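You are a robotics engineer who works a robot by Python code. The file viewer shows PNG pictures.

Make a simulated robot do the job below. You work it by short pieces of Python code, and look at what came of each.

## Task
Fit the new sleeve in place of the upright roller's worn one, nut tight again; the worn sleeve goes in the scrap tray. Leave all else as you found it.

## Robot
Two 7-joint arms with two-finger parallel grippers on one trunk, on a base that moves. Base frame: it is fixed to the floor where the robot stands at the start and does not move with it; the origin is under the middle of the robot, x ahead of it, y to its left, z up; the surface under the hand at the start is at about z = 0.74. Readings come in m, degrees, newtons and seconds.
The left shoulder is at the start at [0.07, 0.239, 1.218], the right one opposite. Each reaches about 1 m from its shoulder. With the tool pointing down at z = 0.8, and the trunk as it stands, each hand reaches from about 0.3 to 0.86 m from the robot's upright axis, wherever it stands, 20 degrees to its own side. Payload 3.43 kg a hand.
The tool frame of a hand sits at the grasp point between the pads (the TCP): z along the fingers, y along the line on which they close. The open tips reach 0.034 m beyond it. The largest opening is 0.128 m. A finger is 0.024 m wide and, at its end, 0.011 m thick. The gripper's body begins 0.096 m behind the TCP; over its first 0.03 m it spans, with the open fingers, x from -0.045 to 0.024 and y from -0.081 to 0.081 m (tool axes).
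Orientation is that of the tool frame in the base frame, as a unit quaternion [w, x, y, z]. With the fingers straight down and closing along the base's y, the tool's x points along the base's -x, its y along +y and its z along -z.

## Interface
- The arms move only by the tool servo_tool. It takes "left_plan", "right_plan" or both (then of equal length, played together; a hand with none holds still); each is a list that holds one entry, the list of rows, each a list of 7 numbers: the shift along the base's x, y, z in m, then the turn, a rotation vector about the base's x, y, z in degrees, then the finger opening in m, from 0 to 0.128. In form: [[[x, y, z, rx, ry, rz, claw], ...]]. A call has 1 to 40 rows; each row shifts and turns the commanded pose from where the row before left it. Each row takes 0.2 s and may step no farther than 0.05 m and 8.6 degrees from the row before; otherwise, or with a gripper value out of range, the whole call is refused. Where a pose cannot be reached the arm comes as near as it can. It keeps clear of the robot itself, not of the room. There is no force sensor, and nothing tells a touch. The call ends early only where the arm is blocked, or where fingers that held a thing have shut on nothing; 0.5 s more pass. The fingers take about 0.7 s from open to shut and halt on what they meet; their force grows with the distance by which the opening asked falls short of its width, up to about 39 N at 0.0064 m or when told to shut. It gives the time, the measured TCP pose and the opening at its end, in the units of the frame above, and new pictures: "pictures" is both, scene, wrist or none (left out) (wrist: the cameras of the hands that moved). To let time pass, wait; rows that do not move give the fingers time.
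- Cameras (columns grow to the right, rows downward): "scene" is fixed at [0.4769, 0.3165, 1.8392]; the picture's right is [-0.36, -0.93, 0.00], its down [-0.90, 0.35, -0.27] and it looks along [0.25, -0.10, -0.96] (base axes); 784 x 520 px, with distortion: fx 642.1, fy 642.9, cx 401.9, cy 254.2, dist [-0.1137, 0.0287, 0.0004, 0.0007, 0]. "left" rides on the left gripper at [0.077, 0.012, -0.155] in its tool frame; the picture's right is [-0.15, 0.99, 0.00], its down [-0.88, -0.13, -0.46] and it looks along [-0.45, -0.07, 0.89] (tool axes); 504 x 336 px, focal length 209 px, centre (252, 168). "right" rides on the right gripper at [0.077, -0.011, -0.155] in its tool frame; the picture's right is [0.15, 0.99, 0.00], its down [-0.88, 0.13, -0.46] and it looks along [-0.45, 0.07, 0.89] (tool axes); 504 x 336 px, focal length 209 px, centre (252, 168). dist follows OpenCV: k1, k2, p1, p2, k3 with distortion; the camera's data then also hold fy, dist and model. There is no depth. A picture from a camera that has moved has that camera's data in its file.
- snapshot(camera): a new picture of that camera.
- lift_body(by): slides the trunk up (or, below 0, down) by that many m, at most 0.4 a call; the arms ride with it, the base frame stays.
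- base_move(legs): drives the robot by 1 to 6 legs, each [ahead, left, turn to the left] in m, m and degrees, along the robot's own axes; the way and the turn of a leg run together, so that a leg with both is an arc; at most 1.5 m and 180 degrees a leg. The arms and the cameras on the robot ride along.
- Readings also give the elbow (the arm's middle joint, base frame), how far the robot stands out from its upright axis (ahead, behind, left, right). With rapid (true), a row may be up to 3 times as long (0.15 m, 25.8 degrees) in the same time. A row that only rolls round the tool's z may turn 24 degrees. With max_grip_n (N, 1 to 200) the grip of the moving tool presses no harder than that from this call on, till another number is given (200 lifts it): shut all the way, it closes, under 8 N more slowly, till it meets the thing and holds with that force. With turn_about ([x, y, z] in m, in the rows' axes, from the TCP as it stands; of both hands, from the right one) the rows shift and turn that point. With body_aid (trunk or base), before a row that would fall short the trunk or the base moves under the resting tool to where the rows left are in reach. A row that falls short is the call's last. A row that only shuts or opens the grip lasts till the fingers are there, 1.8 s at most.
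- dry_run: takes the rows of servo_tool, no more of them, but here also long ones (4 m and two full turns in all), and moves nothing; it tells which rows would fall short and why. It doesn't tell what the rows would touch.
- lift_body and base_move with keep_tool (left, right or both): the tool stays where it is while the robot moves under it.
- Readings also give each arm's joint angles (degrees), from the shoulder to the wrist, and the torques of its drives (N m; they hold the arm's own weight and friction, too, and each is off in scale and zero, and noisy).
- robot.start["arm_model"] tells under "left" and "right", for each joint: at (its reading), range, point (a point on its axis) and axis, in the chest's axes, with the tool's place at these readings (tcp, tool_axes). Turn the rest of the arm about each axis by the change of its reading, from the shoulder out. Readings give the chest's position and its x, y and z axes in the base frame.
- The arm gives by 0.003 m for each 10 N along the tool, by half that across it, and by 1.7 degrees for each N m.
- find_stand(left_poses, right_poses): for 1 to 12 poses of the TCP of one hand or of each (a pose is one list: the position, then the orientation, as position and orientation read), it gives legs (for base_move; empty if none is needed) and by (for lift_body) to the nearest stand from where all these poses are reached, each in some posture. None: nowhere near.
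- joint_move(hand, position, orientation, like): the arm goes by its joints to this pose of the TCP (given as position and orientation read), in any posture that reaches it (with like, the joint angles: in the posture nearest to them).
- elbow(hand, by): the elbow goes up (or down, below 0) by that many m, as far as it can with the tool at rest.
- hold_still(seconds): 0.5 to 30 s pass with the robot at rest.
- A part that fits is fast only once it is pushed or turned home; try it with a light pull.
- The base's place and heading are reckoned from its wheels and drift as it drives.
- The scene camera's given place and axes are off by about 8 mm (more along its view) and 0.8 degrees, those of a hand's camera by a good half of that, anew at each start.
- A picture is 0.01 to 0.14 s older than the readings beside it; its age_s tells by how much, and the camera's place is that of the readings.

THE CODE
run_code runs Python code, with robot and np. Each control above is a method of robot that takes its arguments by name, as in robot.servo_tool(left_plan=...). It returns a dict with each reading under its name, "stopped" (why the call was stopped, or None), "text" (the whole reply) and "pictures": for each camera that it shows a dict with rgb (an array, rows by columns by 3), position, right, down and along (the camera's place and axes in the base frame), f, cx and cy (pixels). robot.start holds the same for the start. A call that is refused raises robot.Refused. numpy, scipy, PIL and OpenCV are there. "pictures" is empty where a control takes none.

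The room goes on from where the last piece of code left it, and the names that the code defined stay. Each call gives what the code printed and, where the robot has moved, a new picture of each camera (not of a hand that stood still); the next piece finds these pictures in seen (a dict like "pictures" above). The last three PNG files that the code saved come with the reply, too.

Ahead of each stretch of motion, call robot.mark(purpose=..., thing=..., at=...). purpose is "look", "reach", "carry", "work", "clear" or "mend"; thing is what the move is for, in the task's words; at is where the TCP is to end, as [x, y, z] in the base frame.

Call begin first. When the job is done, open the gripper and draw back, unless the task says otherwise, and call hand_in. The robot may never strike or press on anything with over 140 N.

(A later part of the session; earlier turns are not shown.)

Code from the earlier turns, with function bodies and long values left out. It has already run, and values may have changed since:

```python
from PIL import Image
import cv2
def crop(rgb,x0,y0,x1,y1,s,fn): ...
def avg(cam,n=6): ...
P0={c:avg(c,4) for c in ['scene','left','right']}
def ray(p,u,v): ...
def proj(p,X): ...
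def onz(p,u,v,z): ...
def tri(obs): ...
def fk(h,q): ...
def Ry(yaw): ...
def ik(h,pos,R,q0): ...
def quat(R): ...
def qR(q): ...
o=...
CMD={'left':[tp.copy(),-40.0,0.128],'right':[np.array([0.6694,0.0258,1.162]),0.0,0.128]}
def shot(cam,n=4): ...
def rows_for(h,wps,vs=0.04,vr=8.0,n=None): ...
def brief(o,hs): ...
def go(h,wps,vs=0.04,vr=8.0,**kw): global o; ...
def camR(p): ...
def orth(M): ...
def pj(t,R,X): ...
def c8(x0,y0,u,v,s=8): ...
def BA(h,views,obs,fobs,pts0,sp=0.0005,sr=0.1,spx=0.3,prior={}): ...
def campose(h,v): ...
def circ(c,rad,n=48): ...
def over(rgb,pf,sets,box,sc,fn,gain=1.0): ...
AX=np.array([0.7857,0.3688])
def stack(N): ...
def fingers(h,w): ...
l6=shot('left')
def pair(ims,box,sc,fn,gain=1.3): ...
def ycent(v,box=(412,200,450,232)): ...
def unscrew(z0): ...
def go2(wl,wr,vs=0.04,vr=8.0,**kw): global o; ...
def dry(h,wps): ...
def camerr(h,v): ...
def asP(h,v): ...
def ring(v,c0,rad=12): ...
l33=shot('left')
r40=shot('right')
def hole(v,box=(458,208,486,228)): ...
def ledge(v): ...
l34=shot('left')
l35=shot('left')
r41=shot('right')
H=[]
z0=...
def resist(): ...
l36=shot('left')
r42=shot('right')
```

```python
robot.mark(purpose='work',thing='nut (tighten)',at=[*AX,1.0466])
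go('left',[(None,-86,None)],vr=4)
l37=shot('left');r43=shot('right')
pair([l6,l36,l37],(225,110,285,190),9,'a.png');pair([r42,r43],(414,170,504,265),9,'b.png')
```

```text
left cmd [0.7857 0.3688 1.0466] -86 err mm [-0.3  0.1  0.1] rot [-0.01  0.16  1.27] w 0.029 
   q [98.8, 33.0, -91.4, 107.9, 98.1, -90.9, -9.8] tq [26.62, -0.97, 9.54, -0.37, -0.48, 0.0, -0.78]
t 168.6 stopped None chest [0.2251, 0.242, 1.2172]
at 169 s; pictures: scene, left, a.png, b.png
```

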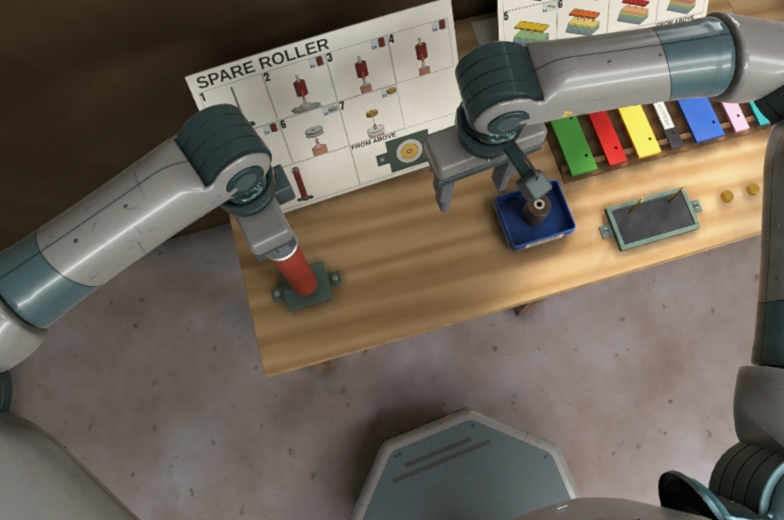

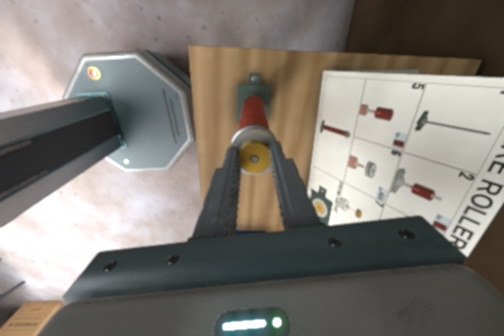

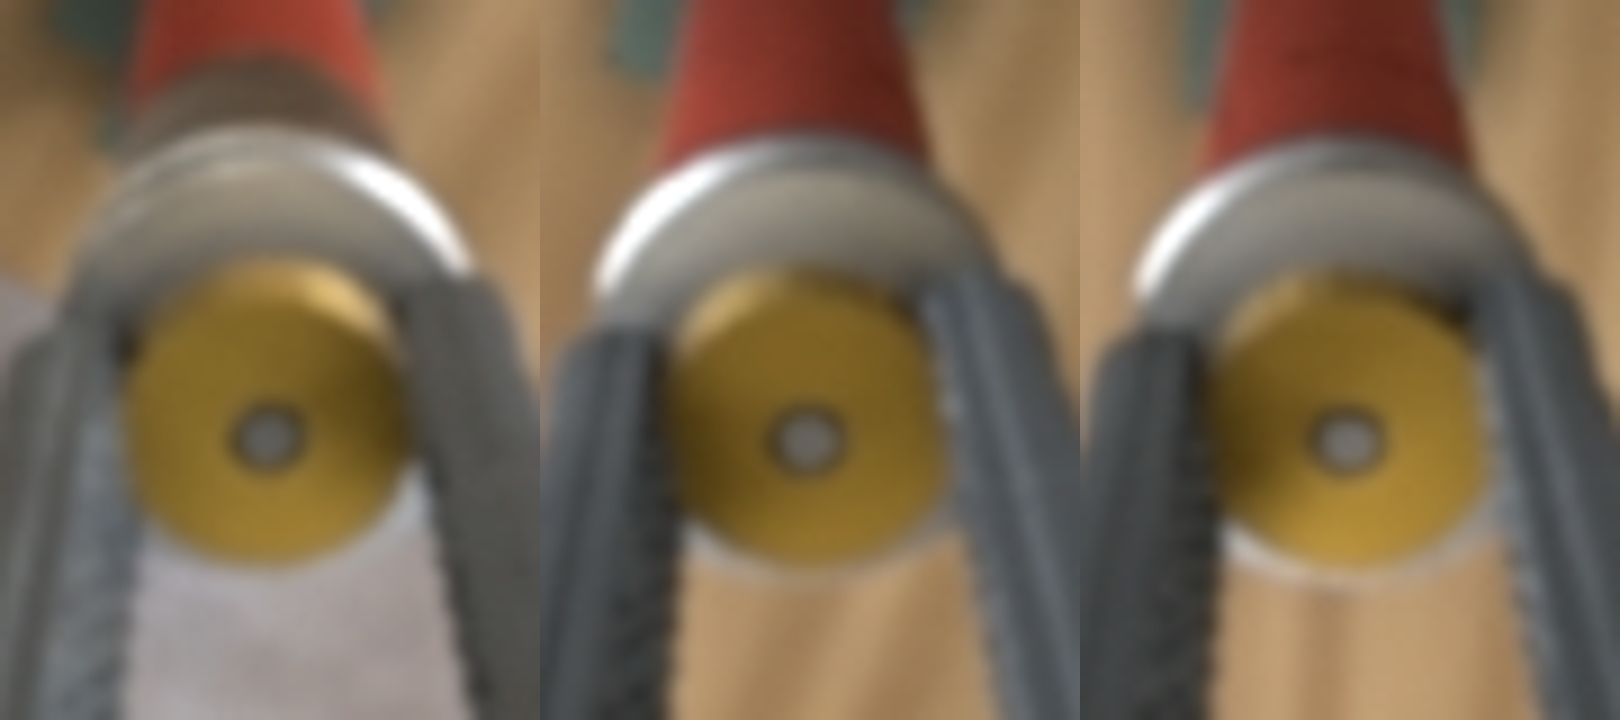

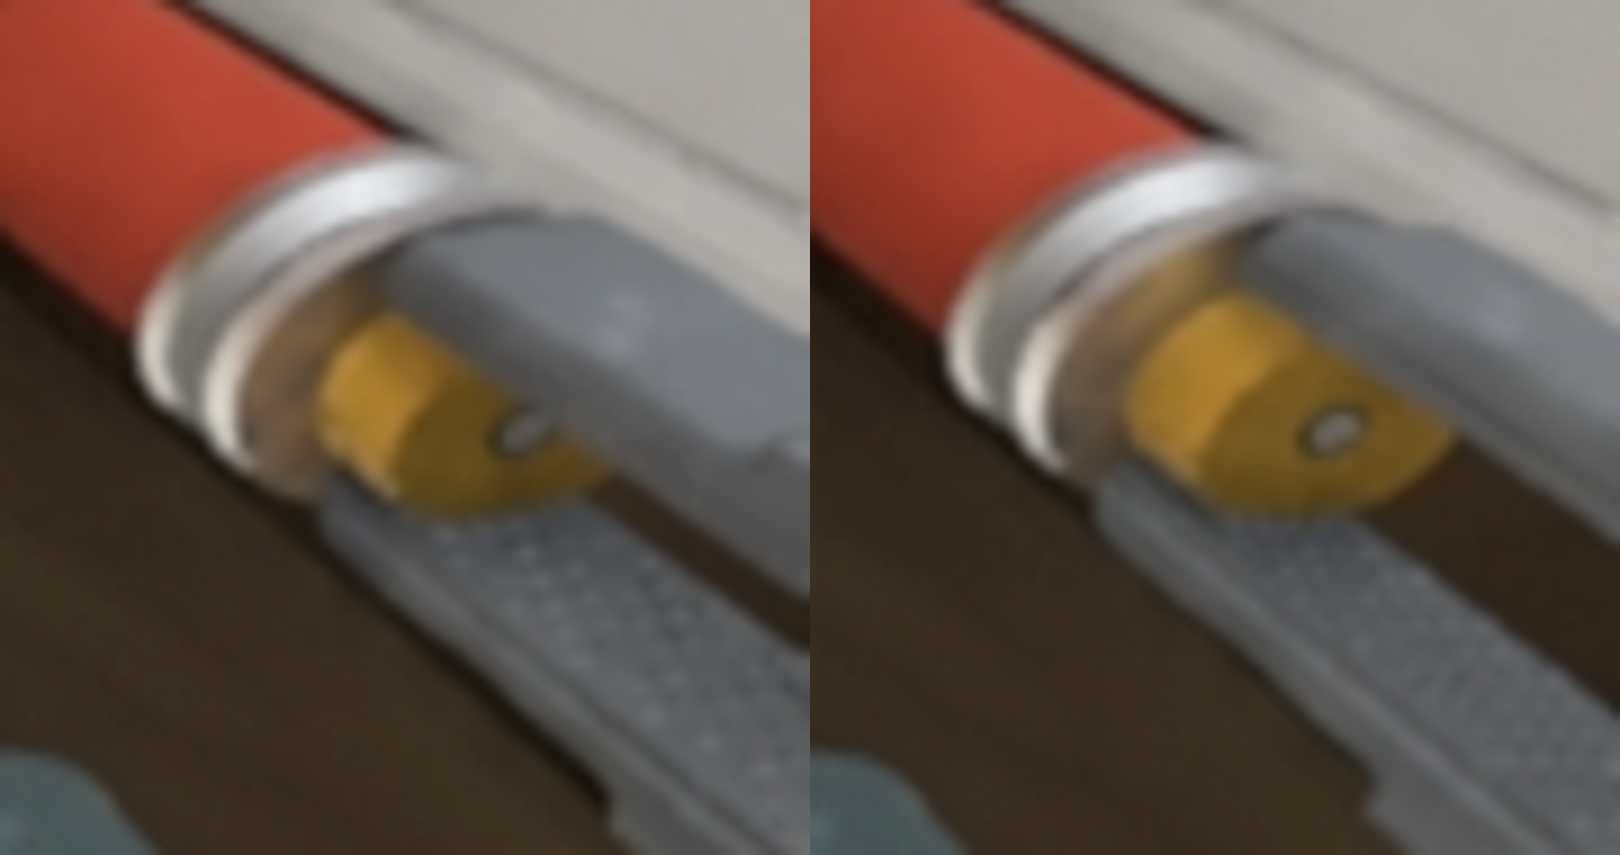

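```python
END=[0.745,0.52,1.14]
robot.mark(purpose='clear',thing='nut',at=END)
go('left',[(None,None,0.055),([*AX,1.085],None,0.07,0.02),([0.78,0.39,1.11],-78,0.08),(END,-45,0.11,0.03)])
l38=shot('left');r44=shot('right');s3=avg('scene',3)
pair([P0['scene'],s3],(240,170,784,330),1,'a.png',1.0)
Image.fromarray(np.concatenate([P0['scene']['rgb'][150:330,240:784],s3['rgb'][150:330,240:784]],0)).resize((1632,1080),Image.BICUBIC).save('a.png')
crop(r44['rgb'],320,100,504,250,6,'b.png')
```

```text
left cmd [0.745 0.52  1.14 ] -45 err mm [-1.2  1.1 -0.2] rot [-0.3  -0.12 -0.18] w 0.1101 
   q [110.0, 52.7, -90.4, 113.9, 107.5, -98.9, 17.6] tq [21.29, -5.54, 9.2, -2.09, 0.1, -0.17, -0.02]
t 171.4 stopped None chest [0.2242, 0.2428, 1.217]
at 171 s; pictures: scene, left, a.png, b.png
```

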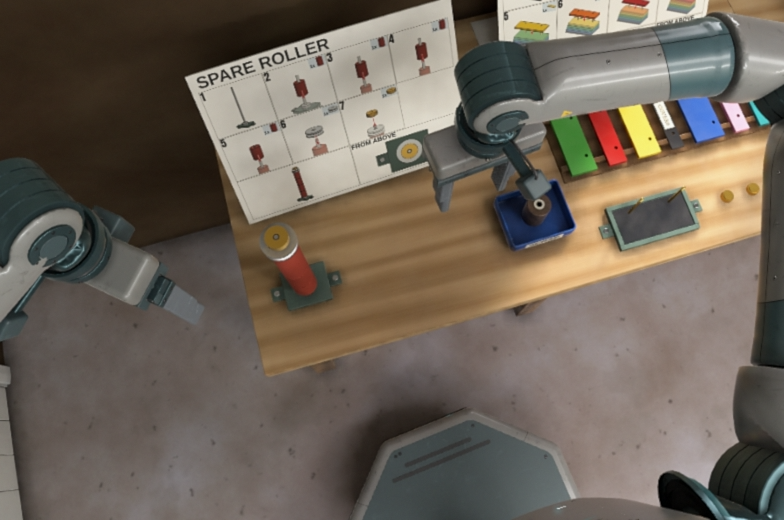

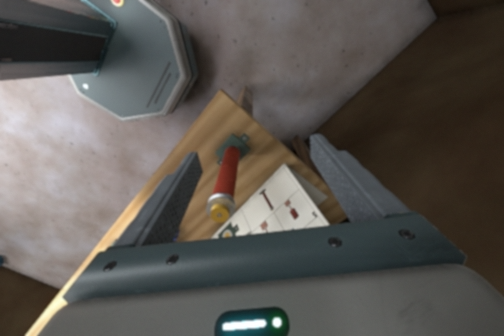

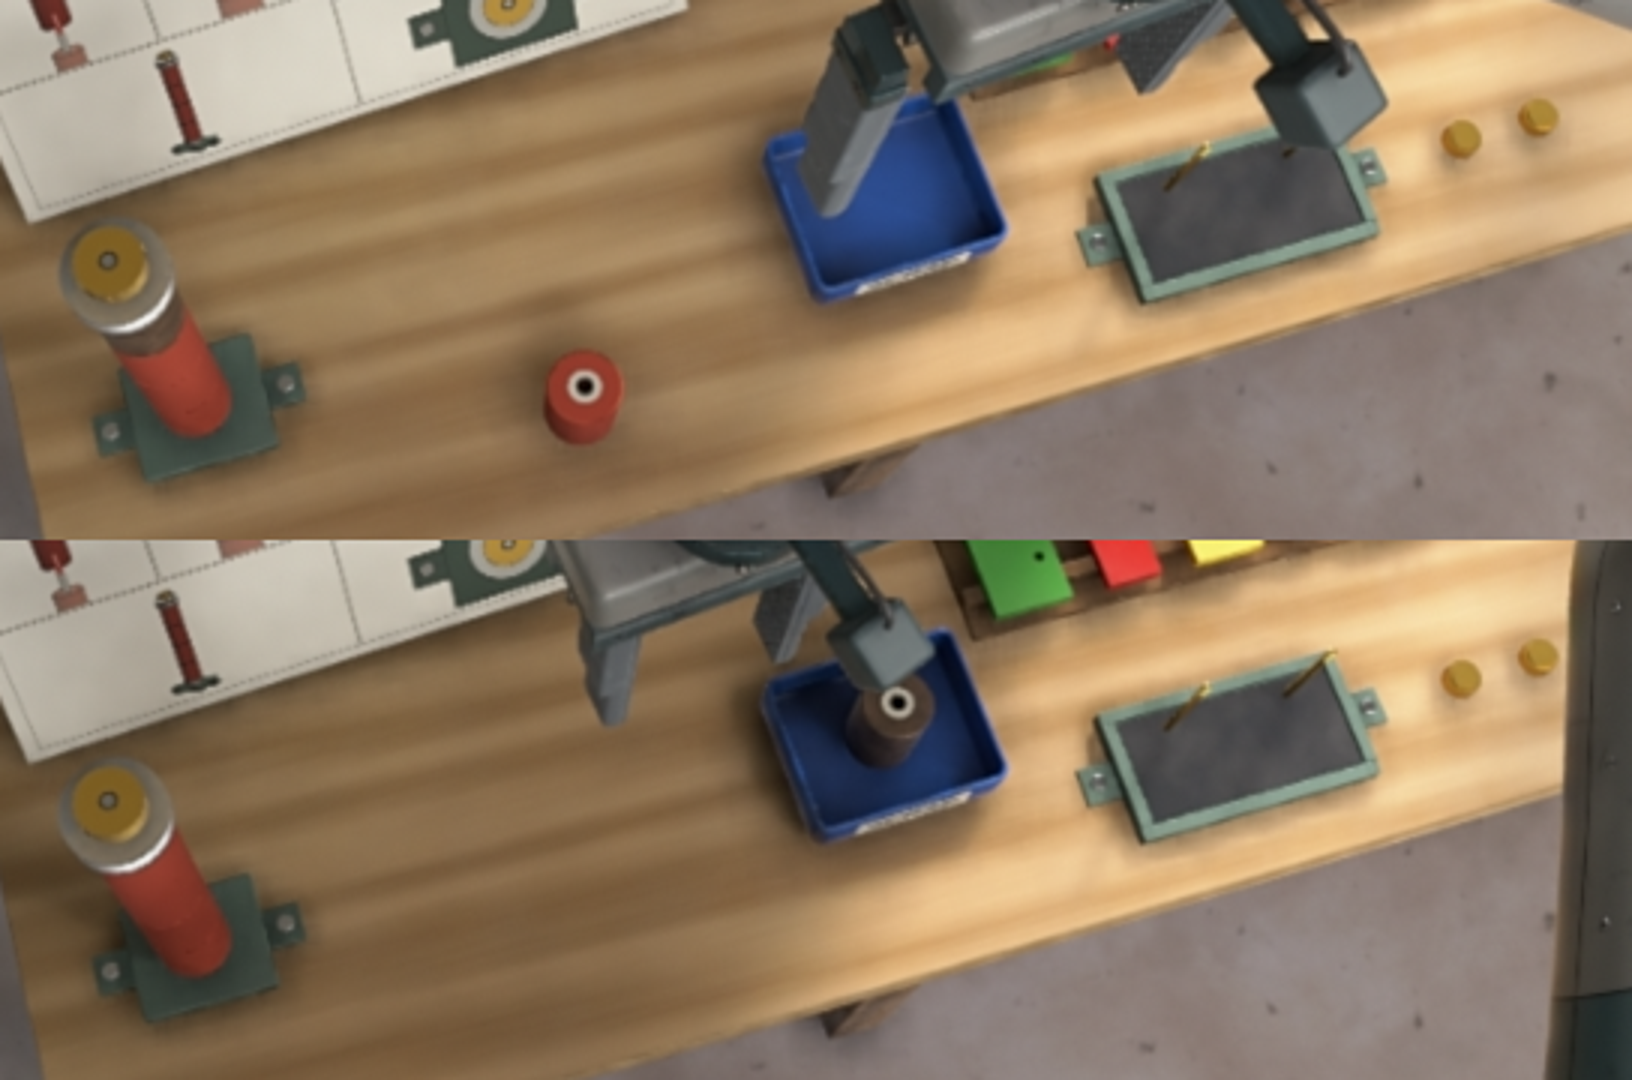

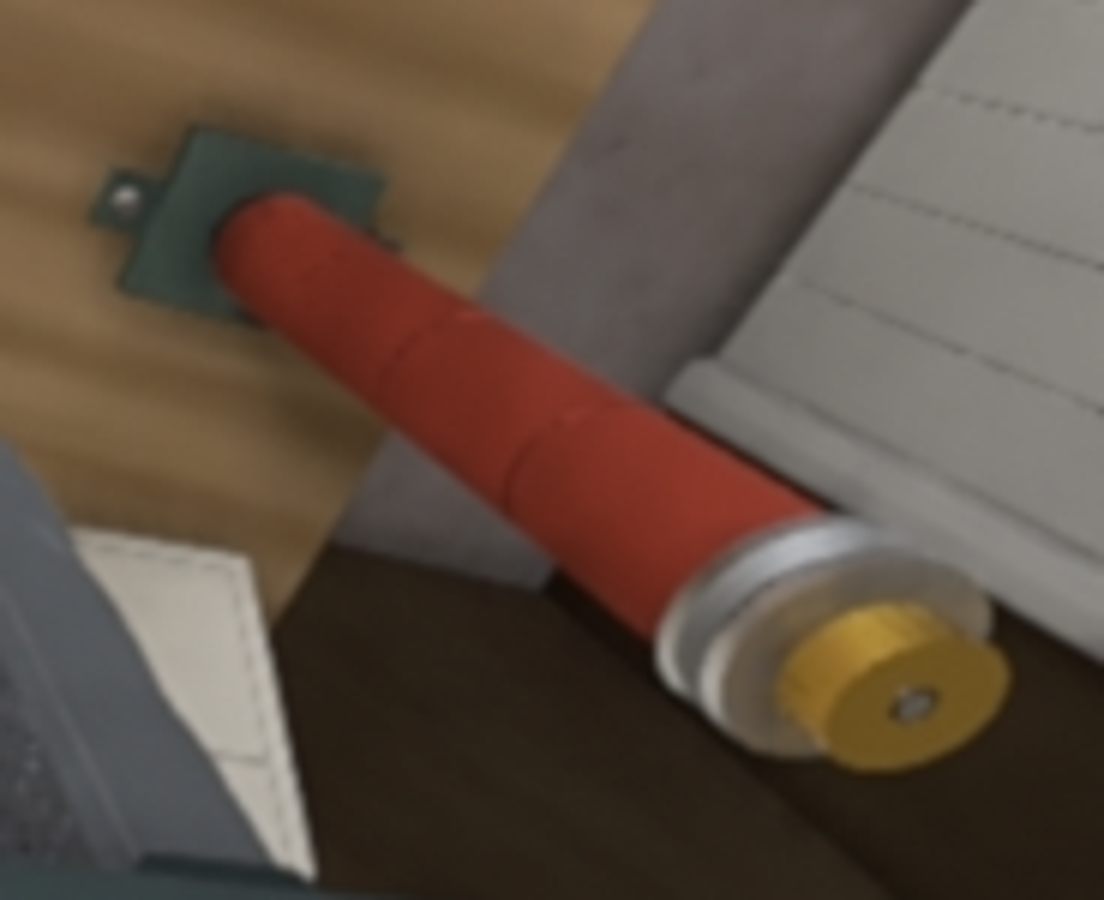

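Request:
hand_in()

```text
Handed in.
```

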